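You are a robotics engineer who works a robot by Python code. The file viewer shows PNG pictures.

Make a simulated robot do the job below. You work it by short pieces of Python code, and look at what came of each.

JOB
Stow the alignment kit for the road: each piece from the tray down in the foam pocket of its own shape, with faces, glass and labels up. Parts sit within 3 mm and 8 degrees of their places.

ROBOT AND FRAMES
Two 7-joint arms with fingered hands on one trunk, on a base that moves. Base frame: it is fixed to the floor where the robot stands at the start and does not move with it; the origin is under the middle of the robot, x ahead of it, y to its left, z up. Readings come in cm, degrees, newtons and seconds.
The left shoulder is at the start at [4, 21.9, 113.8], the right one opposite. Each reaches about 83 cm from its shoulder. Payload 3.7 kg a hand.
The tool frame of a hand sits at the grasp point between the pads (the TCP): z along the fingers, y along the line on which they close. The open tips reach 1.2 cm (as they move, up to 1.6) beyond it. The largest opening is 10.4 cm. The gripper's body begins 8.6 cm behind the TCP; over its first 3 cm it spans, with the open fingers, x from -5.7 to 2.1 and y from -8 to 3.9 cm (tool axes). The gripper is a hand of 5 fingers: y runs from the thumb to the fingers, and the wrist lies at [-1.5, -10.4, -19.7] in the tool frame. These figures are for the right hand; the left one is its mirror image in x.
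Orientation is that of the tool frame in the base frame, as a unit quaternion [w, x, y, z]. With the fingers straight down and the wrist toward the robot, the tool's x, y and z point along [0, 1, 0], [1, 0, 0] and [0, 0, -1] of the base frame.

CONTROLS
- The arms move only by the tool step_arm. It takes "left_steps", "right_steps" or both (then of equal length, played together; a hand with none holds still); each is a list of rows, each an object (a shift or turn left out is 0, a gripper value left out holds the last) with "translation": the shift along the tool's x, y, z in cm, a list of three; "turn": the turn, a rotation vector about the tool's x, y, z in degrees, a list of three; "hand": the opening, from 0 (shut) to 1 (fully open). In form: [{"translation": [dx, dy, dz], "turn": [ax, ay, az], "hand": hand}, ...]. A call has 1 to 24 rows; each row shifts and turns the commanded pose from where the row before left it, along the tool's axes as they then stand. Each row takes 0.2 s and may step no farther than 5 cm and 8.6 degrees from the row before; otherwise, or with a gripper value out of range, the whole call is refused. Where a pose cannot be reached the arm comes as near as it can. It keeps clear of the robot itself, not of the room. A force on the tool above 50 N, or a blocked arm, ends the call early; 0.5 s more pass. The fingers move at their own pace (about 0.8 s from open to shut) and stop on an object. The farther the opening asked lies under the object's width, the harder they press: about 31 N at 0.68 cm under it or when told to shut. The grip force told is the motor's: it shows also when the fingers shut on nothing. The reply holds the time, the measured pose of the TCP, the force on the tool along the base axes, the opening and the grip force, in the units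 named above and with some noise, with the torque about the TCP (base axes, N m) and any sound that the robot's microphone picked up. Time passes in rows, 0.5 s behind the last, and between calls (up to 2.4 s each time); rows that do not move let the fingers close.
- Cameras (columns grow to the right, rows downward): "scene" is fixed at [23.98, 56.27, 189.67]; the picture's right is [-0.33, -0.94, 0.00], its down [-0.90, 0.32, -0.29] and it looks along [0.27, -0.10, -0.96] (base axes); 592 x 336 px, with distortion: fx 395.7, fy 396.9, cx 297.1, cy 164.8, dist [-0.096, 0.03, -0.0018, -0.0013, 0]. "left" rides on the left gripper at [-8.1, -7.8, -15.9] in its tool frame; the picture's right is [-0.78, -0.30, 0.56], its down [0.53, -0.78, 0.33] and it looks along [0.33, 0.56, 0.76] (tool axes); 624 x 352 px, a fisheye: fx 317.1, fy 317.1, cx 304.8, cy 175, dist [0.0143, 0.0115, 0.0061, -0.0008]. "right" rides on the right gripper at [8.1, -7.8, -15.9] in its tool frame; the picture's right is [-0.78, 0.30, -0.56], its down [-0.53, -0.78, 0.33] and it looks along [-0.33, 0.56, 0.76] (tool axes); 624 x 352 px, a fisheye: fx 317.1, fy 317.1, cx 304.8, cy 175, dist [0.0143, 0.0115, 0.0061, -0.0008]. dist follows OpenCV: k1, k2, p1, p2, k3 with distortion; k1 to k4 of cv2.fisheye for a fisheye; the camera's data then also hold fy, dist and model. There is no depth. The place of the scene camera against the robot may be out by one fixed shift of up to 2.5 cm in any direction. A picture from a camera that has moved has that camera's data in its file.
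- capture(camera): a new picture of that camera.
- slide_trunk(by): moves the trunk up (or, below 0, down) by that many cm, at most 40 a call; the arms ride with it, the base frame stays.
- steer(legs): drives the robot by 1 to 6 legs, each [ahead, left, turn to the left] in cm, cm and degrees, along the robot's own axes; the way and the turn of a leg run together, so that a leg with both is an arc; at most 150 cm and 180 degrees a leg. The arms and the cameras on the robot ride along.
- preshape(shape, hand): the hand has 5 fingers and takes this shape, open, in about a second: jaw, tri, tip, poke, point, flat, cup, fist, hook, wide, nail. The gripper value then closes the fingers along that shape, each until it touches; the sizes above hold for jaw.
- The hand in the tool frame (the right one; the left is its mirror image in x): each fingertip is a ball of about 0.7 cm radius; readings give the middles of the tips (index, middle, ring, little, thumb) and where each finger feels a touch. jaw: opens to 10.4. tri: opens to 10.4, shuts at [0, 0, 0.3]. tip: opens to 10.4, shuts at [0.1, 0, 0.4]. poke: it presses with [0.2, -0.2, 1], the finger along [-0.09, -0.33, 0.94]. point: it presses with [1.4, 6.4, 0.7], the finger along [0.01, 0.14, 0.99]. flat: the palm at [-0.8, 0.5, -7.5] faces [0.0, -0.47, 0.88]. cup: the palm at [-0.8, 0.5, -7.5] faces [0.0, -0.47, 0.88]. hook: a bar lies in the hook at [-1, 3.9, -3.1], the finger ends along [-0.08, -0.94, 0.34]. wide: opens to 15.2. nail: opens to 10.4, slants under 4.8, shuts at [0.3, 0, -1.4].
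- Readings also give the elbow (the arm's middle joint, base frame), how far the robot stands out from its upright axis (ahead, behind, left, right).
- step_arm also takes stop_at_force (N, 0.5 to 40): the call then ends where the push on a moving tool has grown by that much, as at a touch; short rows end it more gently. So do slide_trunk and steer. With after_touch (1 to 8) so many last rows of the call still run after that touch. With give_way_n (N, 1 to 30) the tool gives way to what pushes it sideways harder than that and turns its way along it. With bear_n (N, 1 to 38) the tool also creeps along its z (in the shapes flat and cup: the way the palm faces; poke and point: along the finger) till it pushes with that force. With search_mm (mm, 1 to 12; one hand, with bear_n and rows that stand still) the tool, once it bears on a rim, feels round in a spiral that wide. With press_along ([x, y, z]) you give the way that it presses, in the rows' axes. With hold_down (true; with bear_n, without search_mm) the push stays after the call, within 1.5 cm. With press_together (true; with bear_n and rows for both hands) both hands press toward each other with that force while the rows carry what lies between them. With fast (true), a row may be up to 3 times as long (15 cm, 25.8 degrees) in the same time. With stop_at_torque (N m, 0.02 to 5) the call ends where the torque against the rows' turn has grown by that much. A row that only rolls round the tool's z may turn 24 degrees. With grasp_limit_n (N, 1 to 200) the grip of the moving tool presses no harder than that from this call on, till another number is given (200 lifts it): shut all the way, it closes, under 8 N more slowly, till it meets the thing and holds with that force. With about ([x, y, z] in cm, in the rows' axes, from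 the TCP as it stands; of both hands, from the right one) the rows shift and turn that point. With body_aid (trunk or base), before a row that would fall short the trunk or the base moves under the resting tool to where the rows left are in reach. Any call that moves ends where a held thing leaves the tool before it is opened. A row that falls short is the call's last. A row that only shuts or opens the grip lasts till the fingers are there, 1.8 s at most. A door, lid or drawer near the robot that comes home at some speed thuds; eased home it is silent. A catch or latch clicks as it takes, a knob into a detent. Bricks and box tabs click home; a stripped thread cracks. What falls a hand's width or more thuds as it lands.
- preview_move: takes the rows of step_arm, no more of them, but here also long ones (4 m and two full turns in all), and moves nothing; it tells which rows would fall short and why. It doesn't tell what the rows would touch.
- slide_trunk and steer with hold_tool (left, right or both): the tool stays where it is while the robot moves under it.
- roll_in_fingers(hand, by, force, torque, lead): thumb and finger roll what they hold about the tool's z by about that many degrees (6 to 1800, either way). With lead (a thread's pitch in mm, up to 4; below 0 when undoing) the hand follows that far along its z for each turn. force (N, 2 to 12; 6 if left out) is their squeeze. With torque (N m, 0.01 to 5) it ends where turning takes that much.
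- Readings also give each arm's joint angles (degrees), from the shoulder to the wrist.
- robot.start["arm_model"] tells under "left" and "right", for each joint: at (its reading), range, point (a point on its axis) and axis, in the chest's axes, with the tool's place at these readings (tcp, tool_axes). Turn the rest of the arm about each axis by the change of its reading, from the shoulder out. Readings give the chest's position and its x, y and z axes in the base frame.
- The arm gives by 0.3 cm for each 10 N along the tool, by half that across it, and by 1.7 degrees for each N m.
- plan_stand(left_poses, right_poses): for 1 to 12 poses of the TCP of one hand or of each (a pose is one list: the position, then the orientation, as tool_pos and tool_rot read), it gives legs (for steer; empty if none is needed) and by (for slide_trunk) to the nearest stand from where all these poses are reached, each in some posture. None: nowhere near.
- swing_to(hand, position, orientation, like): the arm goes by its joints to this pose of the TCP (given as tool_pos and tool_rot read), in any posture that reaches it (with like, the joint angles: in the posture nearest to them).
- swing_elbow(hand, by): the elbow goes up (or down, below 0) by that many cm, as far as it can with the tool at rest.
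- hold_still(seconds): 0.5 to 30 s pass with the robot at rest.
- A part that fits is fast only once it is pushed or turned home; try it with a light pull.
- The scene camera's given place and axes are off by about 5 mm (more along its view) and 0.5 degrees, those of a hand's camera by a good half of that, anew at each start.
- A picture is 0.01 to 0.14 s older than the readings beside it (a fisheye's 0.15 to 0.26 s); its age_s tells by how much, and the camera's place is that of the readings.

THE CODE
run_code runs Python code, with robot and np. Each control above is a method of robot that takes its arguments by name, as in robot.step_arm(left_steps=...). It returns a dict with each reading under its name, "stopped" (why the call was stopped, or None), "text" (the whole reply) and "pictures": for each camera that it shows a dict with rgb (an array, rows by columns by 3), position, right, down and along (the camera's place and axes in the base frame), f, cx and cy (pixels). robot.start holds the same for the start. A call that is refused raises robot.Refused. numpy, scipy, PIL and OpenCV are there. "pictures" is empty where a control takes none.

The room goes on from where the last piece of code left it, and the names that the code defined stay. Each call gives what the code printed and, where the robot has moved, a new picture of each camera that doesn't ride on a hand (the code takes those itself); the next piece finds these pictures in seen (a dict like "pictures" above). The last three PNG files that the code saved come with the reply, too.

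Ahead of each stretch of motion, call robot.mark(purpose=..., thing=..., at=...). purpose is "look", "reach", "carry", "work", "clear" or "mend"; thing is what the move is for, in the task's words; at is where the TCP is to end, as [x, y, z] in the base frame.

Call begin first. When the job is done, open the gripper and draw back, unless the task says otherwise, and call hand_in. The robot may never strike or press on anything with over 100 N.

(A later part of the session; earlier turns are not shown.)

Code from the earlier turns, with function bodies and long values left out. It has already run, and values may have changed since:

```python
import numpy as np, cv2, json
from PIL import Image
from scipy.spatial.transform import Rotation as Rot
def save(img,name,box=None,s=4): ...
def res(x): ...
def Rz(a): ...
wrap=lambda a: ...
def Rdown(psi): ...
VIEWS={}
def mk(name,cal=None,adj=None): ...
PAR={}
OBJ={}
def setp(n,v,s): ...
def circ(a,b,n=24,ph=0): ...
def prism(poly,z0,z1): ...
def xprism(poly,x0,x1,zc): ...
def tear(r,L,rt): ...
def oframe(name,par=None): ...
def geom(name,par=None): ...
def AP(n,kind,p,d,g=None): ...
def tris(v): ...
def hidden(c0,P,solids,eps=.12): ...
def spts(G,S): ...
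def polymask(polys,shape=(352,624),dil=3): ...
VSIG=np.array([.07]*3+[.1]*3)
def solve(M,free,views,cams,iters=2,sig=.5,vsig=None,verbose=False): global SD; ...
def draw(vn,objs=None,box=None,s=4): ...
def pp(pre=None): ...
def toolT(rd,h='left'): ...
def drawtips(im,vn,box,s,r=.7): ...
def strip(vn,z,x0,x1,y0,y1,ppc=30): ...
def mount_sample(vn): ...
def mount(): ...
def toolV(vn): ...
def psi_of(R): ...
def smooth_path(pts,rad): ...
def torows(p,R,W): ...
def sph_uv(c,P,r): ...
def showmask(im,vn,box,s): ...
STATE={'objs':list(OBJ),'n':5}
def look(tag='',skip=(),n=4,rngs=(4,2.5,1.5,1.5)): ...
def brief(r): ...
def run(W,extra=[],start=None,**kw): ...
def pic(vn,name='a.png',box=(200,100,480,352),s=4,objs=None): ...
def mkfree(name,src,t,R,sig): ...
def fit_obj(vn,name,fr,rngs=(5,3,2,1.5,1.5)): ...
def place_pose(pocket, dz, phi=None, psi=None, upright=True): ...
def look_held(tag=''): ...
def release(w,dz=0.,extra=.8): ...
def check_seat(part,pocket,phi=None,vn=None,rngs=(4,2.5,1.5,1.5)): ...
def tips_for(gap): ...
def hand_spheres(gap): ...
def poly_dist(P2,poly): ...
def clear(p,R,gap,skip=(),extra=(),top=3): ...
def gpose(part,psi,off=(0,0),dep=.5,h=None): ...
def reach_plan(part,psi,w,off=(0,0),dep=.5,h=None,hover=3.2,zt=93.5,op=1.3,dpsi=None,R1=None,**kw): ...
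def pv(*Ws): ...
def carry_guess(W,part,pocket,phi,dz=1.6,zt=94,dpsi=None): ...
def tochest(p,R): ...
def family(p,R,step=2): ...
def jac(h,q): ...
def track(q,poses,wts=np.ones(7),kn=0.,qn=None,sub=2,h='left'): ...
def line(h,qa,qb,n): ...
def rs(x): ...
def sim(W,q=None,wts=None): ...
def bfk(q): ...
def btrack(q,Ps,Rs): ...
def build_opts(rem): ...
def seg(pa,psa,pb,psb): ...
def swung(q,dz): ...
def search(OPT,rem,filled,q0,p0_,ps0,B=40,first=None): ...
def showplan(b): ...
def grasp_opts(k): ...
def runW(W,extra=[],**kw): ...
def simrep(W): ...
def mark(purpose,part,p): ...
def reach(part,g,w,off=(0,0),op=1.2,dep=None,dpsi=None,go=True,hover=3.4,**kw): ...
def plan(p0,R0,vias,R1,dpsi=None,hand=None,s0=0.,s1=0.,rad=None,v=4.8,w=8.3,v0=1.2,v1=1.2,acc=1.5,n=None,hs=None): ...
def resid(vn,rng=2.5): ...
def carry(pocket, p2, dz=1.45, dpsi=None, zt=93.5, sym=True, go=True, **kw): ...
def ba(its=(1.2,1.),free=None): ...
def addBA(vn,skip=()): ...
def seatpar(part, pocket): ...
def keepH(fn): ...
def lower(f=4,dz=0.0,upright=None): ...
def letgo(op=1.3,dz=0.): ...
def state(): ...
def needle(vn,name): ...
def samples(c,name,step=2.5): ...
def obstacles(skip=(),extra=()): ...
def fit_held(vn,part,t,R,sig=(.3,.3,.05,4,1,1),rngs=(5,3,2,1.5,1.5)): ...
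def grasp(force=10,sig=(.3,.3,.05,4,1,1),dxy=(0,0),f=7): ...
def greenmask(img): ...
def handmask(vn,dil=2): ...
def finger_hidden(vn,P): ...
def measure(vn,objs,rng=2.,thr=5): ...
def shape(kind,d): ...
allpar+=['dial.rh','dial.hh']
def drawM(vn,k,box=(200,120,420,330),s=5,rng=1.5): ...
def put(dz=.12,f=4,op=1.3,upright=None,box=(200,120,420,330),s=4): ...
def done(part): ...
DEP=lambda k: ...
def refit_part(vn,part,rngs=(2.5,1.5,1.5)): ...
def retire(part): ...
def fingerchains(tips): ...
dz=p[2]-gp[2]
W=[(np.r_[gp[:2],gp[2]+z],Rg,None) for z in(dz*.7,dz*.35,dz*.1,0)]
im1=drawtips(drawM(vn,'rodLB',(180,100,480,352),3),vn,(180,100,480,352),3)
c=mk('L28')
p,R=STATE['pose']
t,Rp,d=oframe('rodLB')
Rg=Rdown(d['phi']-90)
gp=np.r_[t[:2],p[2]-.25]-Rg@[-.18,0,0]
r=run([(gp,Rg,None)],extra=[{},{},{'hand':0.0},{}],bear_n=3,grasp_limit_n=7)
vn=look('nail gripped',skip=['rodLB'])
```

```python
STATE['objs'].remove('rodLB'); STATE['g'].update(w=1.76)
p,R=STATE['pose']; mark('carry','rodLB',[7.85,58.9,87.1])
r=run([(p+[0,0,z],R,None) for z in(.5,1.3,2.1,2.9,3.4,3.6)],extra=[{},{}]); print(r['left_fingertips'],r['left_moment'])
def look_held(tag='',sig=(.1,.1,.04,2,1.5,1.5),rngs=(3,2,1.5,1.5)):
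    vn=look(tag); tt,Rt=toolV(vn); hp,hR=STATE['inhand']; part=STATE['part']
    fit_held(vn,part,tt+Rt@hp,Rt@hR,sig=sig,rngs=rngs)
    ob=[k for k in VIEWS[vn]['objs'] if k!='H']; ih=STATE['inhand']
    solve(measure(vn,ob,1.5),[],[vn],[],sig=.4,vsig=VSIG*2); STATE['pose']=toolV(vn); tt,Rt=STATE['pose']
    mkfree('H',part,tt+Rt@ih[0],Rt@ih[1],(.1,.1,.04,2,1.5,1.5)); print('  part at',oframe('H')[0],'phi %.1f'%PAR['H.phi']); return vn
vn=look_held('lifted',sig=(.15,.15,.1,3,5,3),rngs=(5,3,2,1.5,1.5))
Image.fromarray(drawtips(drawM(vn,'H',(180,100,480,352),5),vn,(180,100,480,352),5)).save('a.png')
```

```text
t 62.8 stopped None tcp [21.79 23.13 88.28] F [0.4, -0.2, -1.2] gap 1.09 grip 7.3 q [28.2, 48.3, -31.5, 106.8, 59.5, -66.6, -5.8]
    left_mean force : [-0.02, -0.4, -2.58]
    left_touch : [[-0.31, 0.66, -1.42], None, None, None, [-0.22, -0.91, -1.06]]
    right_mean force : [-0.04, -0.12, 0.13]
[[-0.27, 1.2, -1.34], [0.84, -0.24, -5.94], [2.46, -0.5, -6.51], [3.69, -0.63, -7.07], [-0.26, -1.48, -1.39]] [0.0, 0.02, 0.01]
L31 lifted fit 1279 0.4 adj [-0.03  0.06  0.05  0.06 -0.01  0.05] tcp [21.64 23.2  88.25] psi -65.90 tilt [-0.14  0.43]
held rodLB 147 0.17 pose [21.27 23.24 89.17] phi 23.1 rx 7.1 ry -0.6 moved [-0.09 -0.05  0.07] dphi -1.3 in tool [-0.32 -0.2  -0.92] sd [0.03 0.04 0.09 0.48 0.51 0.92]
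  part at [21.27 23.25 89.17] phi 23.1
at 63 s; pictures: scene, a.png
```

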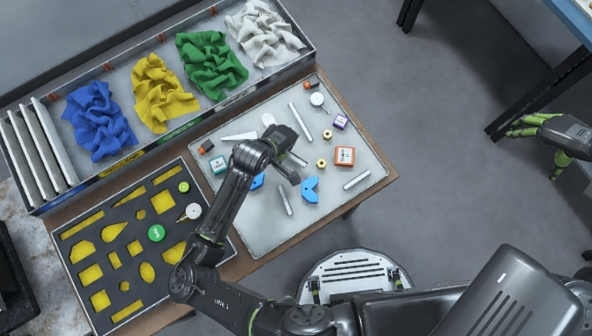

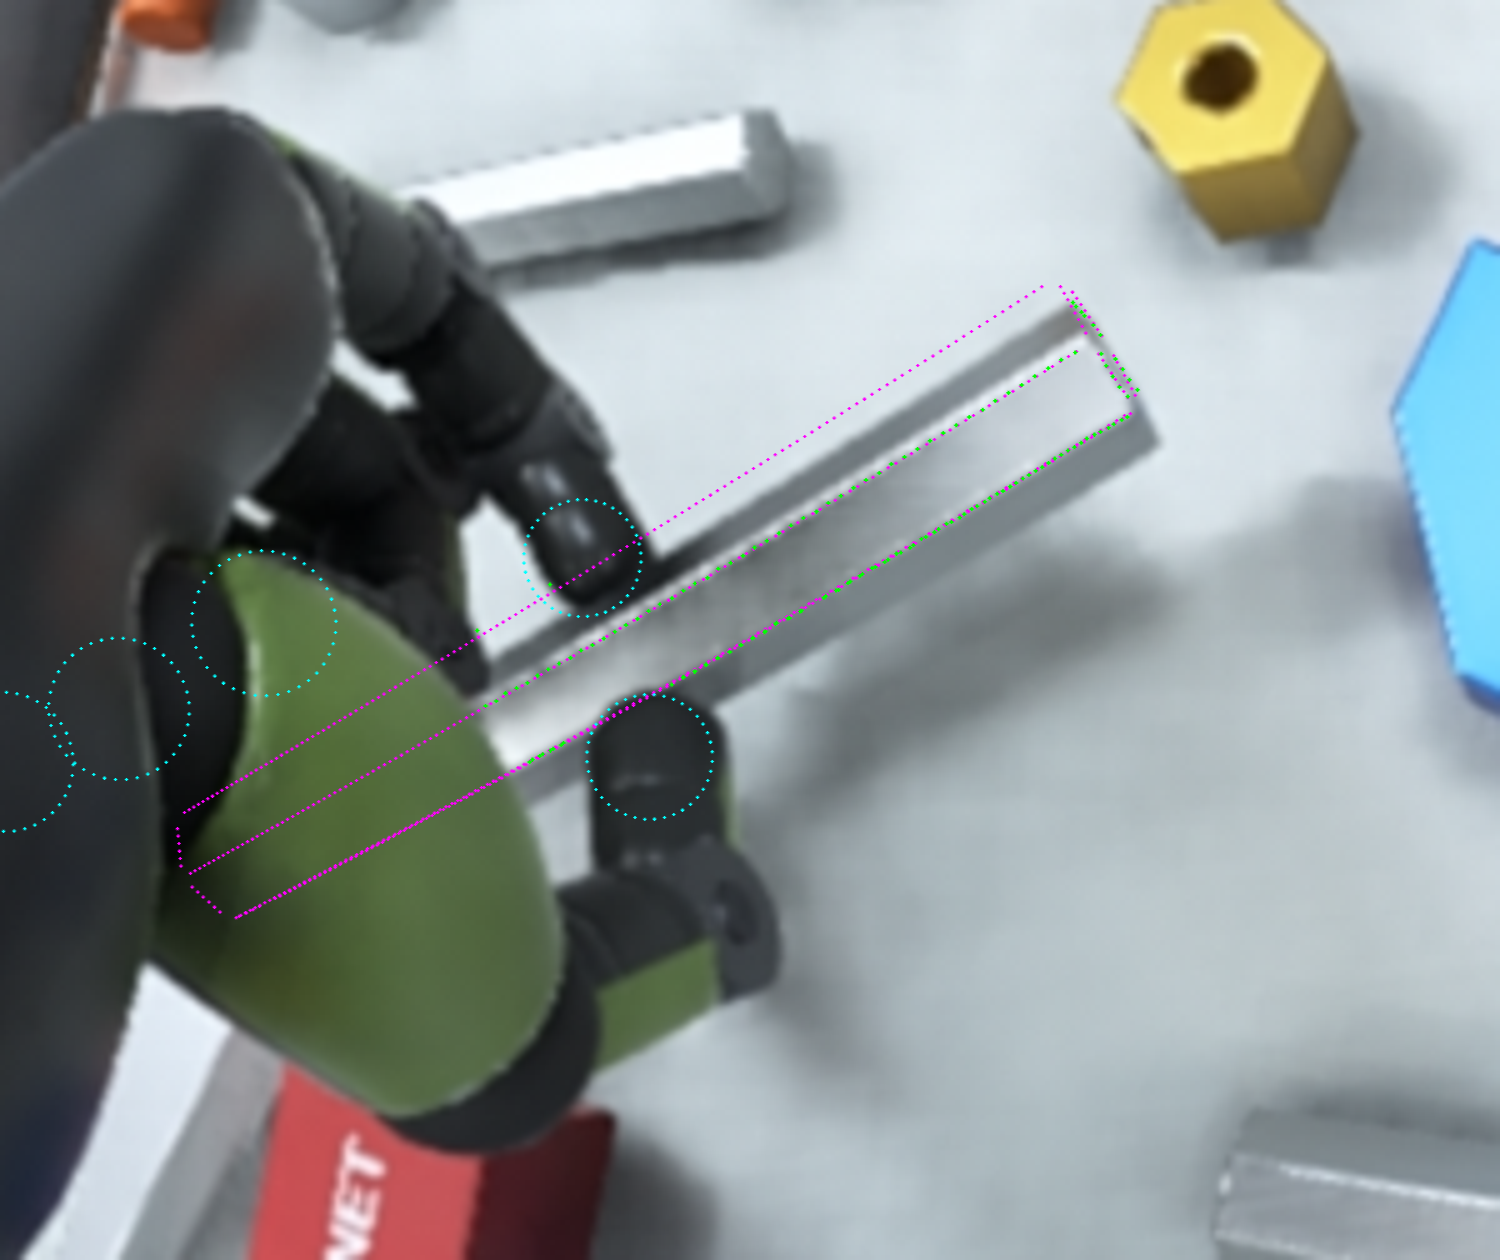

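```python
_sh3=shape
def shape(kind,d):
    if kind=='rodc': return [(xprism(circ(d['r'],d['r'],6),-d['l']/2,d['l']/2,0),0,1)]
    return _sh3(kind,d)
def fit_rod(vn,part,c0,phi,rolls,sig=(.2,.2,.12,3,8,2),rngs=(4,2.5,1.5,1.2),pitch=0,name='H'):
    p=VIEWS[vn]; p['objs']=[k for k in p['objs'] if k not in(part,name)]+[name]; res=[]
    for ro in rolls:
        fr=mkfree(name,part,c0,Rz(np.radians(phi)),sig); OBJ[name]['kind']='rodc'; setp(name+'.rx',ro,sig[4]); setp(name+'.ry',pitch,sig[5])
        s=fit_obj(vn,name,fr,rngs); M=measure(vn,[name],1.2); c=mk(vn); sc=0
        for m in M: r=((c.proj(spts(geom(name),m['S'])[0])-m['u'])*m['n']).sum(1); sc+=(m['w']*np.exp(-(r/.6)**2)).sum()
        res.append((sc,ro,{f:PAR[f] for f in fr},dict(SD)))
    res.sort(key=lambda x:-x[0]); PAR.update(res[0][2])
    for sc,ro,v,_ in res[:3]: print('  score %.0f start %d'%(sc,ro),np.array(list(v.values())))
    t1,R1,d=oframe(name); tt,Rt=toolV(vn)
    if name=='H': STATE['inhand']=((t1-tt)@Rt,Rt.T@R1); STATE['part']=part; print('  rod axis in tool',STATE['inhand'][0],'sd',np.array([res[0][3][f] for f in fr]))
vn='L31'; tt,Rt=toolV(vn); fit_rod(vn,'rodLB',tt+Rt@[-.21,-.12,-1.25],24.2,(-30,-20,-10,10,20))
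Image.fromarray(drawtips(drawM(vn,'H',(180,100,480,352),5),vn,(180,100,480,352),5)).save('a.png')
```

```text
score 123 start -30 [ 21.2   23.4   89.67  22.81 -18.64  -0.11]
  score 87 start 10 [21.37 23.05 89.65 22.92  7.85 -0.17]
  score 82 start -10 [21.31 23.2  89.48 22.89  0.67 -0.23]
  rod axis in tool [-0.32 -0.38 -1.41] sd [0.02 0.03 0.07 0.22 0.45 0.62]
at 63 s; pictures: a.png
```

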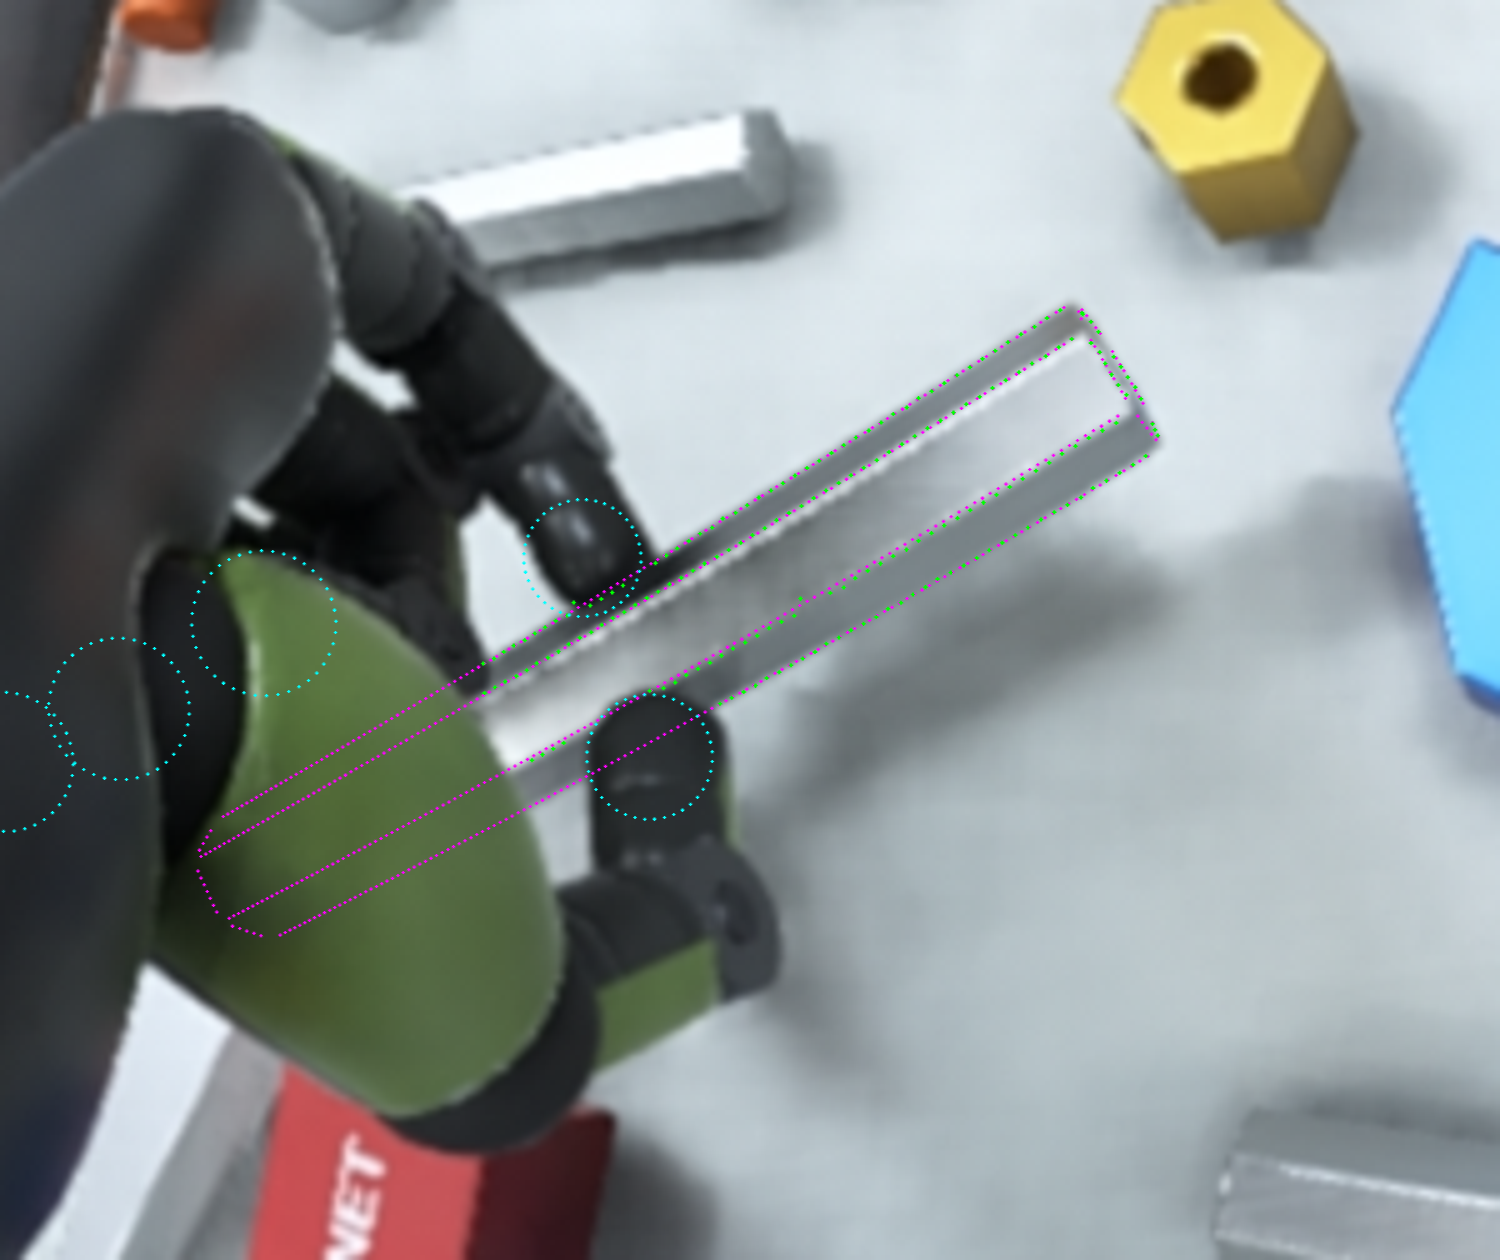

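```python
def rod_target(pocket,zax,tilt,lat=0.,lon=0.,psi0=0,pitch=True):
    hp,hR=STATE['inhand']; tp,Rp,d=oframe(pocket); R=Rdown(psi0)@Rot.from_rotvec([np.radians(tilt),0,0]).as_matrix()
    a=R@hR[:,0]; b=Rp[:,0]*np.sign(a@Rp[:,0])
    if not pitch: b=b*np.hypot(a[0],a[1])+[0,0,a[2]]
    v=np.cross(a,b); R=Rot.from_rotvec(v).as_matrix()@R
    y=(R@hR)[:,1]; roll=np.degrees(np.arcsin(y[2]))
    return np.r_[tp[:2],zax]+[lat,lon,0]-R@hp,R,roll
tt,Rt=toolV('L31'); fit_rod('L31','rodLB',tt+Rt@[-.3,-.25,-1.2],23,(-19,),sig=(.2,.2,.04,3,8,.7))
for tl in(-12,12): tg,Rg,ro=rod_target('Plong2',89.4,tl,pitch=False); print(tl,tg,ro,Rg[:,2])
```

```text
score 115 start -19 [ 21.24  23.33  89.5   22.62 -18.63   0.3 ]
  rod axis in tool [-0.31 -0.29 -1.25] sd [0.01 0.02 0.04 0.18 0.47 0.47]
-12 [ 8.39 59.24 88.24] -31.075577887329036 [ 0.21  0.01 -0.98]
12 [ 7.87 59.23 88.12] -7.067340385744403 [-0.21 -0.01 -0.98]
at 63 s; pictures: none, as the robot has not moved
```

```python
def look_rod(tag,rolls=None,sig=(.15,.15,.04,2,6,1.5)):
    vn=look(tag); tt,Rt=toolV(vn); hp,hR=STATE['inhand']; part=STATE['part']; Rw=Rt@hR
    ph=np.degrees(np.arctan2(Rw[1,0],Rw[0,0])); ro=np.degrees(np.arctan2(Rw[2,1],Rw[2,2])); pi=-np.degrees(np.arcsin(Rw[2,0]))
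    fit_rod(vn,part,tt+Rt@hp,ph,[ro+d for d in(rolls or (0,-8,8))],sig=sig,pitch=pi); ih=STATE['inhand']
    c=mk(vn); t,R,_=oframe('H'); rel=((t-c.pos)@c.R,c.R.T@R)
    solve(measure(vn,[k for k in VIEWS[vn]['objs'] if k!='H'],1.5),[],[vn],[],sig=.4,vsig=VSIG*2); STATE['pose']=toolV(vn); c=mk(vn); t1=c.pos+c.R@rel[0]
    for k,v in zip('xyz',t1): PAR['H.'+k]=v
    pk=STATE['pl']['pocket']; print('  axis off pocket',t1-oframe(pk)[0],'dphi %.2f roll %.1f pitch %.1f'%((PAR['H.phi']-PAR[pk+'.phi']+90)%180-90,PAR['H.rx'],PAR['H.ry'])); return vn
def carry_rod(pocket,tilt,zax=89.2,zt=91.5,dpsi=None,v=4.,**kw):
    p,R=STATE['pose']; tg,Rg,ro=rod_target(pocket,zax,tilt,pitch=False); STATE['pl']=dict(pocket=pocket,phi=90,tilt=tilt)
    W=plan(p,R,[np.r_[p[:2],zt],np.r_[tg[:2],zt],tg],Rg,dpsi=None if dpsi is None else dpsi+wrap(psi_of(Rg)-psi_of(R)-dpsi),s0=min(3,zt-p[2]-1.5),s1=1.,rad=[(2.,4),(4,2.)],v0=.6,v=v,acc=1.,**kw)
    print('rows',len(W),'roll',ro); simrep(W)
    if not pv(W): return None
    mark('carry',STATE['part'],tg-[0,0,.5]); r=runW(W,extra=[{},{}]); print(r['left_fingertips'])
    if r['stopped']: return None
    return look_rod('over '+pocket)
vn=carry_rod('Plong2',12)
if vn: Image.fromarray(drawM(vn,'H',(200,110,460,330),6)).save('a.png'); pic(vn,'b.png',(180,0,624,352),2.5)
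```

```text
rows 15 roll -7.067340385744403
sim: min margin 8 (joint 4) end [ 23. 121. -81. 130.  23. -22.  97.]
preview 15 every row is in reach
t 67.6 stopped None tcp [ 7.6  58.93 87.74] F [-0.4, 0.1, -2.2] gap 1.08 grip 6.6 q [28.6, 120.6, -84.5, 131.2, 27.5, -24.2, 90.8]
    left_mean force : [0.14, 0.04, -2.22]
    left_touch : [[-0.3, 0.69, -1.28], None, None, None, [-0.22, -0.89, -1.05]]
    right_mean force : [-0.06, -0.06, 0.07]
[[-0.27, 1.2, -1.34], [0.75, -0.25, -5.96], [2.49, -0.49, -6.62], [3.69, -0.63, -7.07], [-0.26, -1.48, -1.39]]
L32 over Plong2 fit 845 0.17 adj [-0.13  0.03  0.21 -0.09 -0.   -0.2 ] tcp [ 7.62 59.09 87.81] psi 1.42 tilt [-11.61  -0.49]
  score 57 start -15 [  7.57  58.74  89.1   89.39 -11.04   1.8 ]
  score 55 start -7 [  7.56  58.7   89.1   89.3  -10.17   2.96]
  score 51 start 0 [ 7.53 58.75 89.1  89.86 -7.62  1.6 ]
  rod axis in tool [-0.36 -0.32 -1.25] sd [0.01 0.03 0.04 0.18 0.82 1.13]
  axis off pocket [-0.28 -0.18  2.08] dphi -0.61 roll -11.0 pitch 1.8
at 68 s; pictures: scene, a.png, b.png
```

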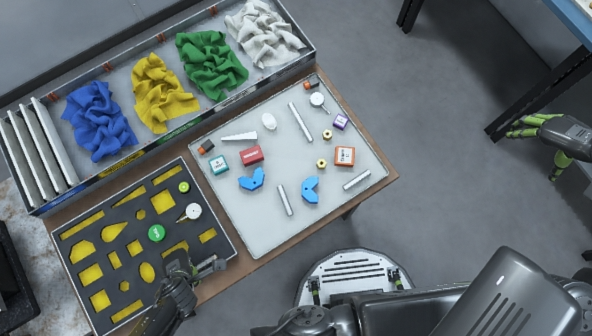

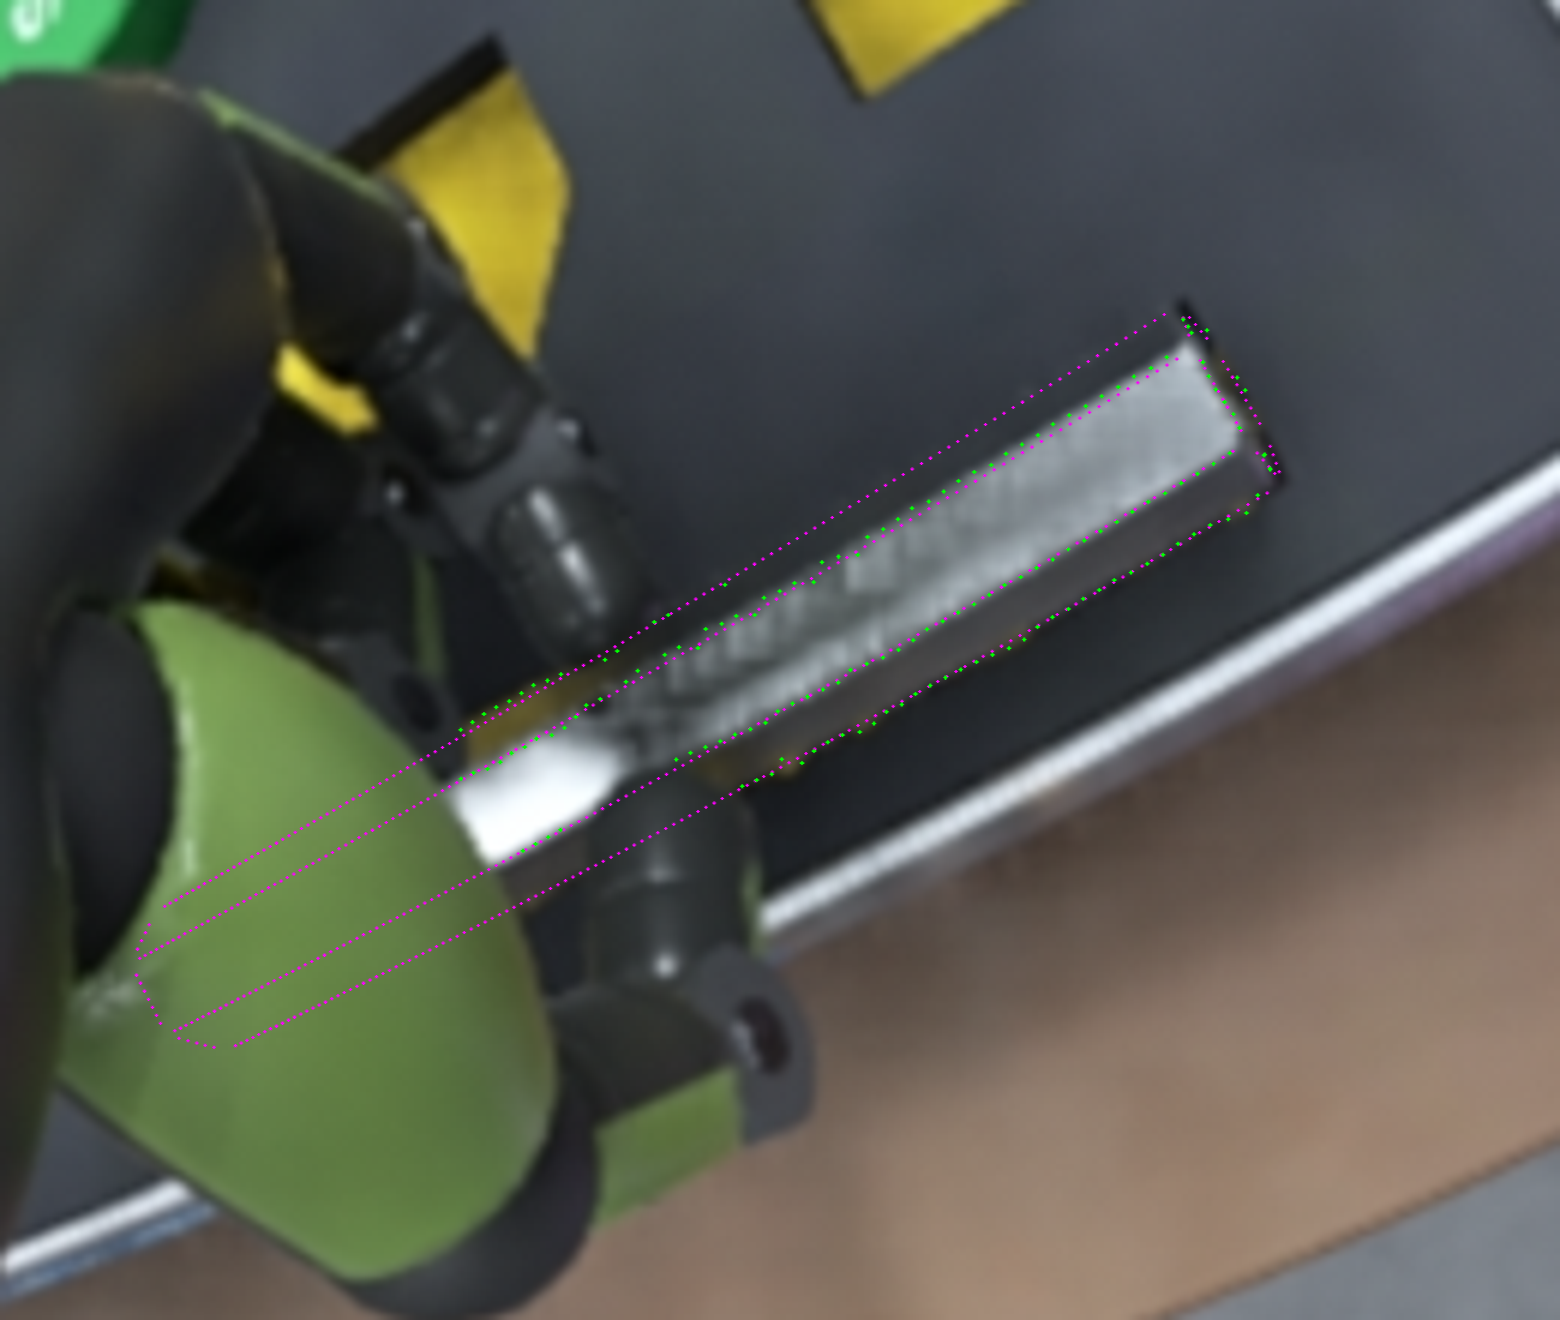

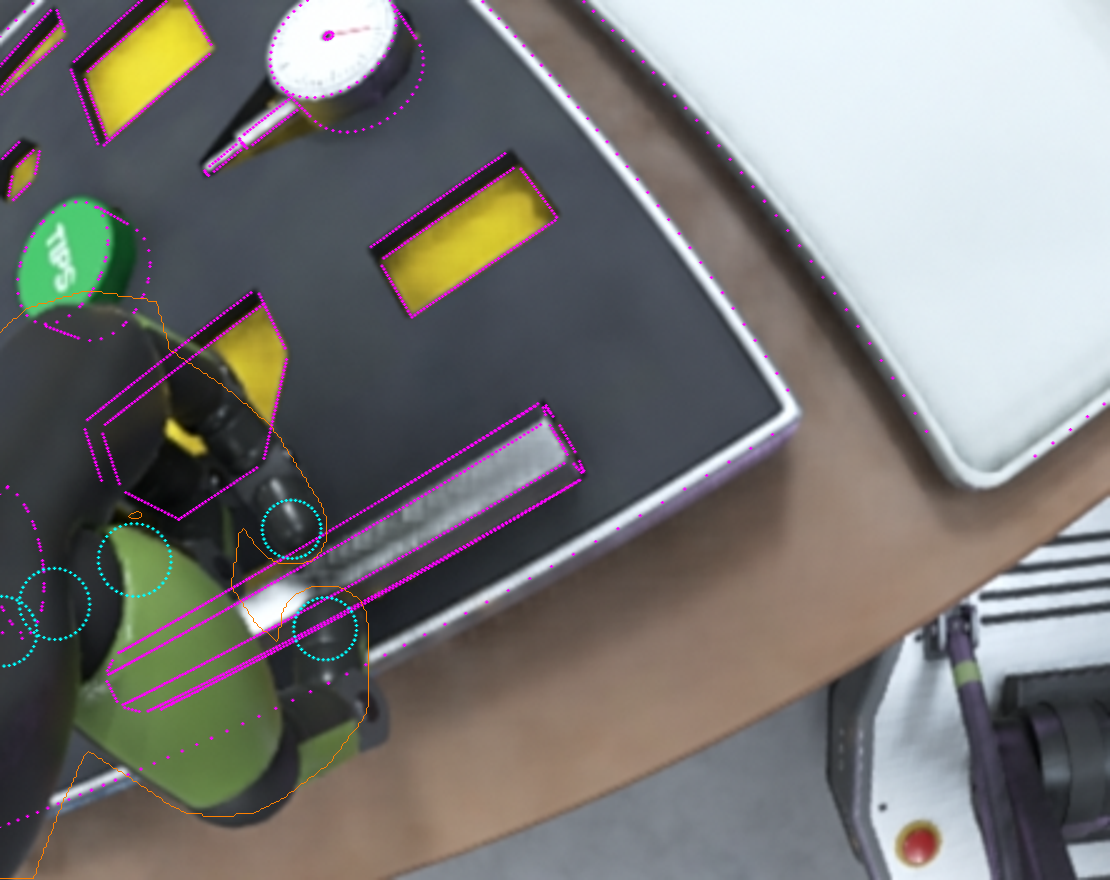

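```python
def rod_inhand_from(vn,*a,**k):
    fit_rod(vn,*a,**k); return STATE['inhand']
tt,Rt=toolV('L31'); IH=rod_inhand_from('L31','rodLB',tt+Rt@[-.3,-.25,-1.2],23,(-19,),sig=(.2,.2,.04,3,8,.7))
def rod_state(vn):
    tt,Rt=toolV(vn); hp,hR=STATE['inhand']; Rw=Rt@hR; t=tt+Rt@hp; pk=STATE['pl']['pocket']
    ph=np.degrees(np.arctan2(Rw[1,0],Rw[0,0])); ro=np.degrees(np.arctan2(Rw[2,1],Rw[2,2])); pi=-np.degrees(np.arcsin(Rw[2,0]))
    PAR.update({'H.x':t[0],'H.y':t[1],'H.z':t[2],'H.phi':ph,'H.rx':ro,'H.ry':pi})
    if 'H' not in VIEWS[vn]['objs']: VIEWS[vn]['objs'].append('H')
    solve(measure(vn,[k for k in VIEWS[vn]['objs'] if k!='H'],1.5),[],[vn],[],sig=.4,vsig=VSIG*2); STATE['pose']=tt,Rt=toolV(vn); t=tt+Rt@hp; PAR.update({'H.x':t[0],'H.y':t[1],'H.z':t[2]})
    print('  rod (as held before) off pocket',t-oframe(pk)[0],'dphi %.2f roll %.1f pitch %.1f'%((ph-PAR[pk+'.phi']+90)%180-90,ro,pi))
rod_state('L32')
def rod_move(zax,lat=0.,lon=0.,f=3,pitch=False):
    pl=STATE['pl']; p,R=STATE['pose']; tg,Rg,ro=rod_target(pl['pocket'],zax,pl['tilt'],lat,lon,pitch=pitch); print('shift',tg-p,'turn',Rot.from_matrix(Rg@R.T).as_rotvec(degrees=True))
    W=[(np.r_[tg[:2],p[2]+(tg[2]-p[2])*u],Rg,None) for u in(.3,.75,1)]
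    r=run(W,extra=[{},{}],stop_at_force=f); vn=look('rod low'); rod_state(vn); return vn
vn=rod_move(88.85,lat=-.05)
def endpic(vn,box=(350,135,440,215),s=9):
    a=draw(vn,['H',STATE['pl']['pocket']],box,s); im=np.clip((VIEWS[vn]['img']/255)**.6*255,0,255)
    b=np.array(Image.fromarray(im.astype(np.uint8)).crop(box).resize((a.shape[1],a.shape[0]),Image.BICUBIC)); return np.hstack([a,b])
Image.fromarray(endpic(vn)).save('a.png'); Image.fromarray(drawM(vn,'H',(200,110,460,330),5)).save('b.png')
```

```text
score 115 start -19 [ 21.24  23.33  89.51  22.63 -18.63   0.3 ]
  rod axis in tool [-0.3  -0.29 -1.25] sd [0.01 0.02 0.04 0.18 0.47 0.47]
  rod (as held before) off pocket [-0.25 -0.13  2.07] dphi 0.02 roll -7.4 pitch 0.8
shift [ 0.2   0.13 -0.24] turn [ 0.19  0.32 -0.02]
t 68.8 stopped stopped in row 3 (left hand): the force on the tool changed by as much as was asked; the commanded pose now lies on the row's line, as far along as the tool got tcp [ 8.06 59.17 87.77] F [-0.3, 0.8, -1.0] gap 1.04 grip 6.7 q [27.3, 120.1, -83.1, 130.5, 28.8, -24.2, 90.0]
    left_touch : [[-0.34, 0.75, -1.27], None, None, None, [-0.29, -0.8, -1.07]]
    stopped in row 3 (left hand) : the force on the tool changed by as much as was asked; the commanded pose now lies on the row's line, as far along as the tool got
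L33 rod low fit 874 0.18 adj [-0.15  0.02  0.02 -0.    0.03 -0.13] tcp [ 7.96 59.18 87.72] psi 1.47 tilt [-11.93  -0.25]
  rod (as held before) off pocket [ 0.1  -0.05  1.97] dphi 0.05 roll -7.1 pitch 0.6
at 69 s; pictures: scene, a.png, b.png
```

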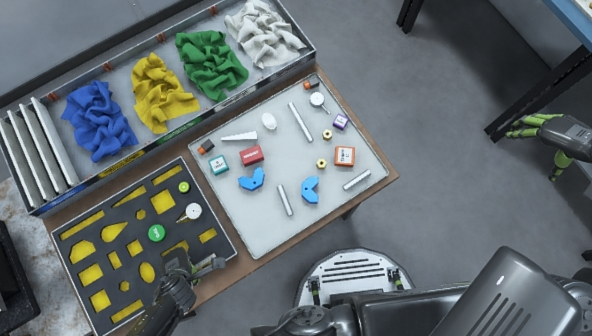

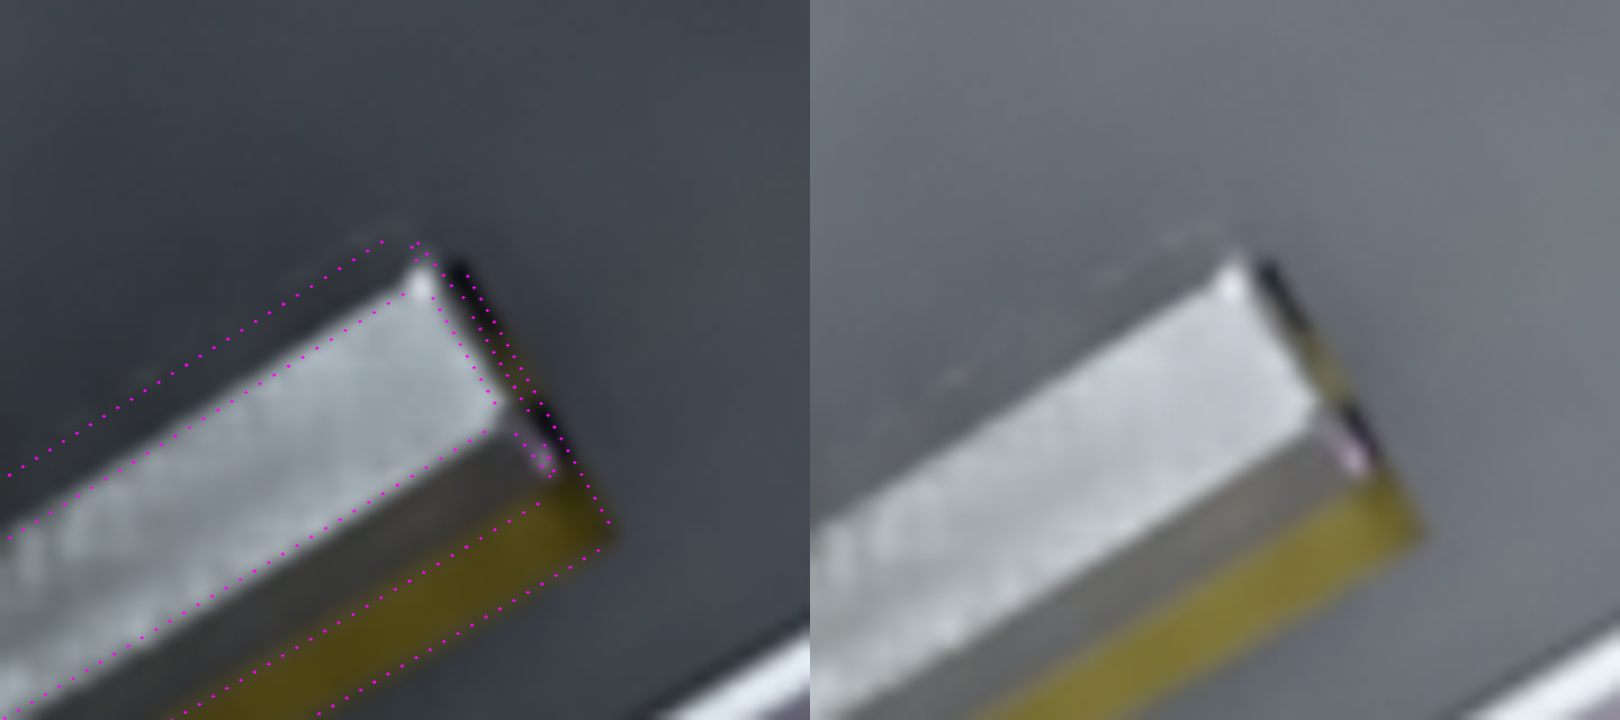

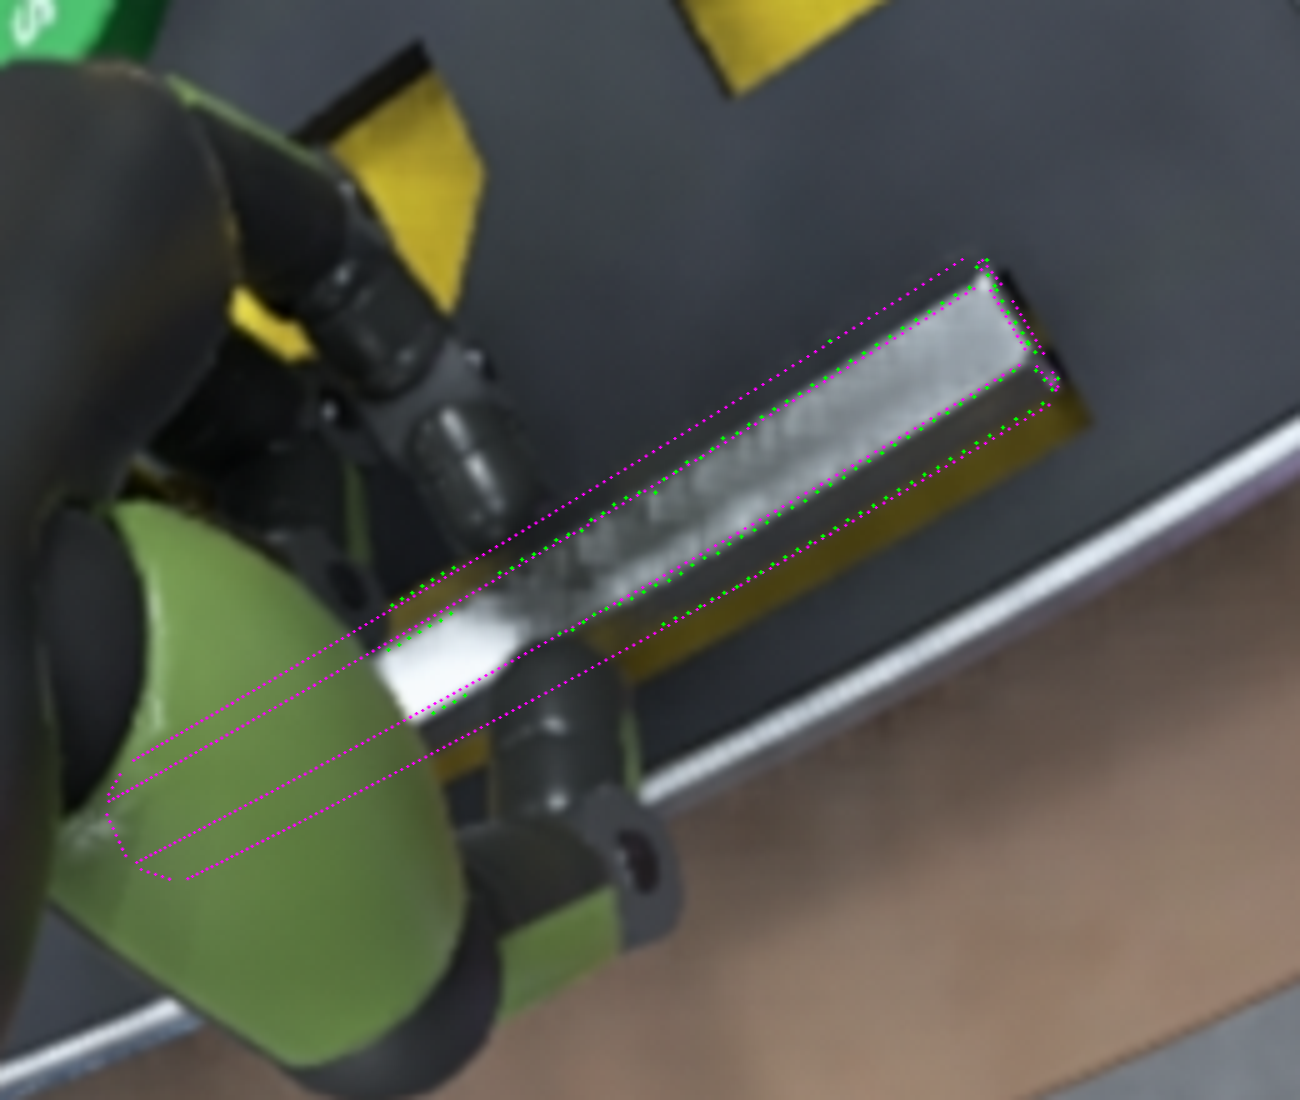

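```python
def rod_release(dxyz=(0,0,0),h=.3):
    part=STATE['part']; pk=STATE['pl']['pocket']; p,R=STATE['pose']; mark('clear',part,p+[0,0,3]); STATE['hand']=h
    r=run([(p+dxyz,R,None)] if np.any(dxyz) else [],extra=[{'hand':h},{}]); print(r['left_fingertips'])
    vn=look('released',skip=[pk]); tp=oframe(pk)[0]; nm='s_'+part; VIEWS[vn]['focus']=nm
    fit_rod(vn,part,tp+[0,0,.76],PAR['H.phi'],(0,-15,15,30),sig=(.12,.12,.2,1,8,2),name=nm); print('SEAT axis off',oframe(nm)[0]-tp-[0,0,.76],'roll %.1f pitch %.1f phi %.1f'%(PAR[nm+'.rx'],PAR[nm+'.ry'],PAR[nm+'.phi']))
    STATE['seat'][part]=pk; return vn
vn=rod_release((-.05,.03,0))
Image.fromarray(np.vstack([drawM(vn,'s_rodLB',(200,130,460,290),6),np.array(Image.fromarray(np.clip((VIEWS[vn]['img']/255)**.6*255,0,255).astype(np.uint8)).crop((200,130,460,290)).resize((1560,960),Image.BICUBIC))])).save('a.png')
```

```text
t 70.7 stopped None tcp [ 7.86 59.09 87.71] F [-1.2, -0.7, 2.4] gap 3.36 grip 0.0 q [27.5, 120.4, -83.3, 130.7, 28.6, -24.0, 90.1]
    left_mean force : [-0.51, -0.97, 2.46]
    left_touch : [[-0.41, 2.95, -0.86], None, None, None, None]
    right_mean force : [-0.15, -0.03, 0.11]
[[-0.2, 2.42, -1.43], [0.94, -0.32, -4.77], [2.44, -0.64, -5.61], [3.76, -0.85, -6.19], [-0.24, -2.4, -1.48]]
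L34 released fit 768 0.17 adj [-0.12 -0.02  0.13  0.    0.06 -0.04] tcp [ 7.79 59.17 87.82] psi 1.46 tilt [-11.87  -0.25]
  score 57 start 0 [ 7.88 58.82 88.35 89.42 -8.49  1.43]
  score 54 start -15 [  7.96  58.88  88.07  89.55 -10.24  -0.06]
  score 54 start 15 [ 7.94 58.89 88.01 90.35 -3.87 -0.43]
SEAT axis off [ 0.03 -0.1   0.57] roll -8.5 pitch 1.4 phi 89.4
at 71 s; pictures: scene, a.png
```

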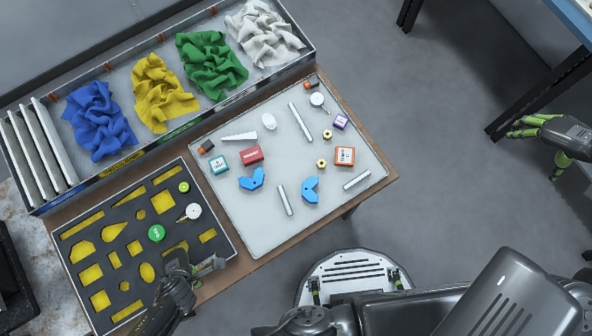

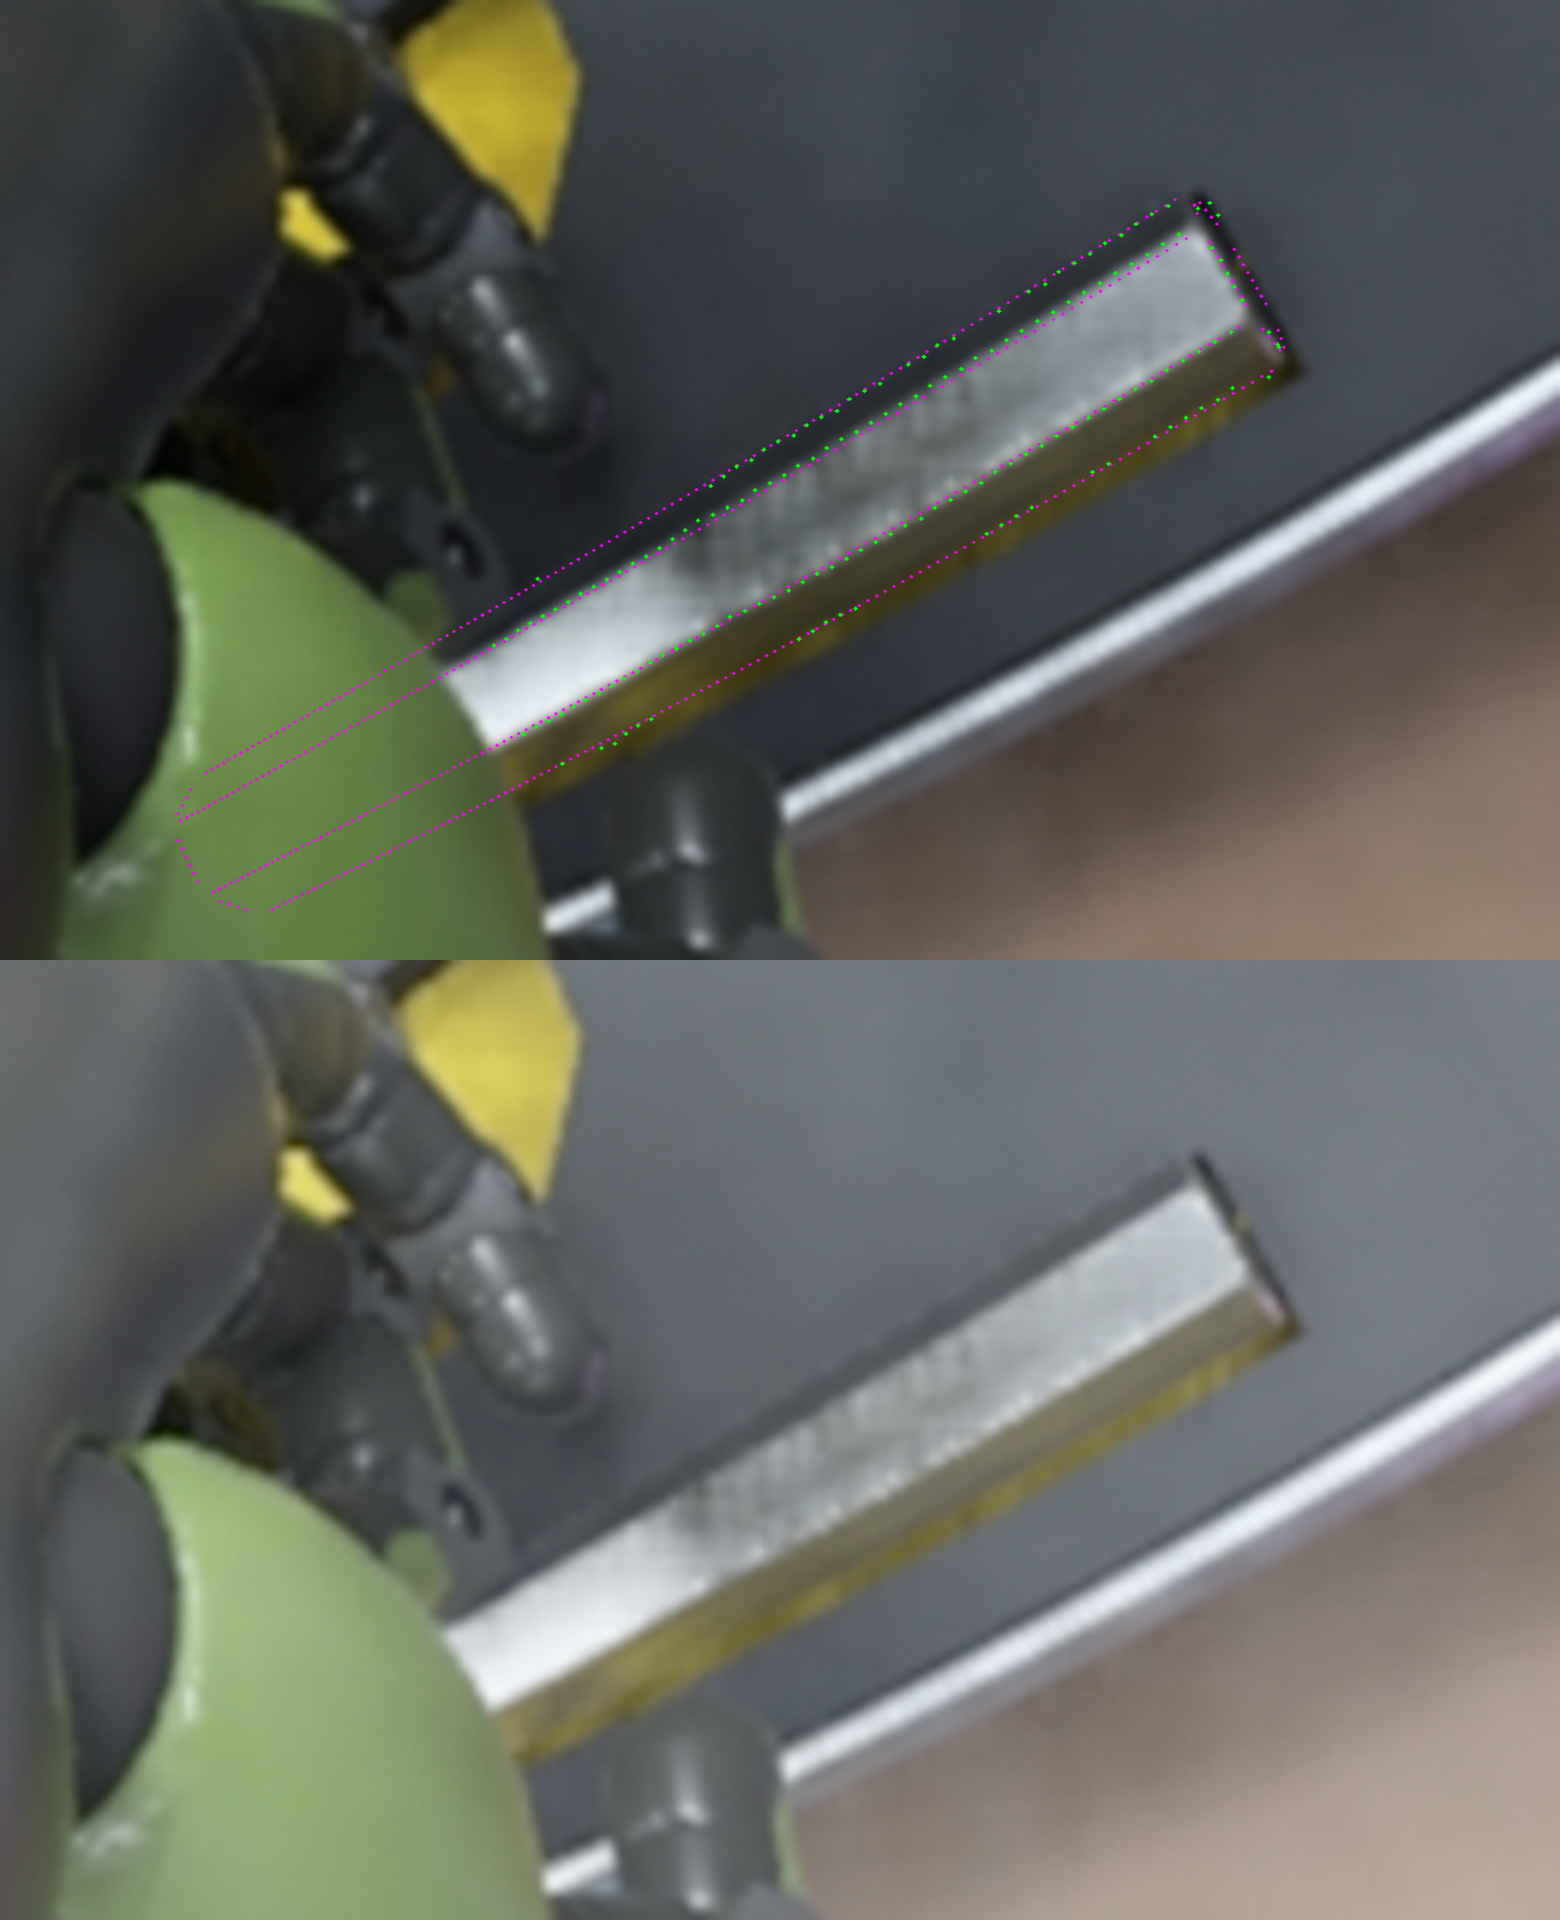

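```python
STATE['objs'].remove('Plong2'); STATE['objs'].append('s_rodLB')
def seat_rod(part,pk):
    nm='s_'+part; tp=oframe(pk)[0]; OBJ[nm]['kind']='rod'; m=dict(OBJ[part]['m']); m['z']='foam.z'
    for k,v,s in(('x',tp[0],.12),('y',tp[1],.12),('phi',90,.7)):
        setp(nm+'.'+k,v,s); m[k]=nm+'.'+k
        if nm+'.'+k not in allpar: allpar.append(nm+'.'+k)
    OBJ[nm]['m']=m
seat_rod('rodLB','Plong2'); print(fit_obj('L34','s_rodLB',['s_rodLB.x','s_rodLB.y','s_rodLB.phi'],(3,2,1.5))); print(oframe('s_rodLB')[0]-oframe('Plong2')[0],PAR['s_rodLB.phi'])
Image.fromarray(drawM('L34','s_rodLB',(200,130,460,290),6)).save('a.png')
c=mk('L29'); t,R=toolV('L29')
for nm,px,x in(('thumb IP',(331.3,297),-1.1),('index DIP',(287.5,169),-.95),('index PIP',(258,133),-.95),('thumb MP',(296,305),-.9)):
    d=c.ray(np.array(px,float))@R; o=(c.pos-t)@R; print(nm,np.round(o+d*(x-o[0])/d[0],2))
```

```text
(81, 0.3073791148290406)
[ 0.02 -0.02  0.  ] 89.54024393054145
thumb IP [-1.1  -4.63 -2.47]
index DIP [-0.95  3.75 -1.87]
index PIP [-0.95  5.65 -4.03]
thumb MP [-0.9  -4.94 -5.32]
at 71 s; pictures: a.png
```

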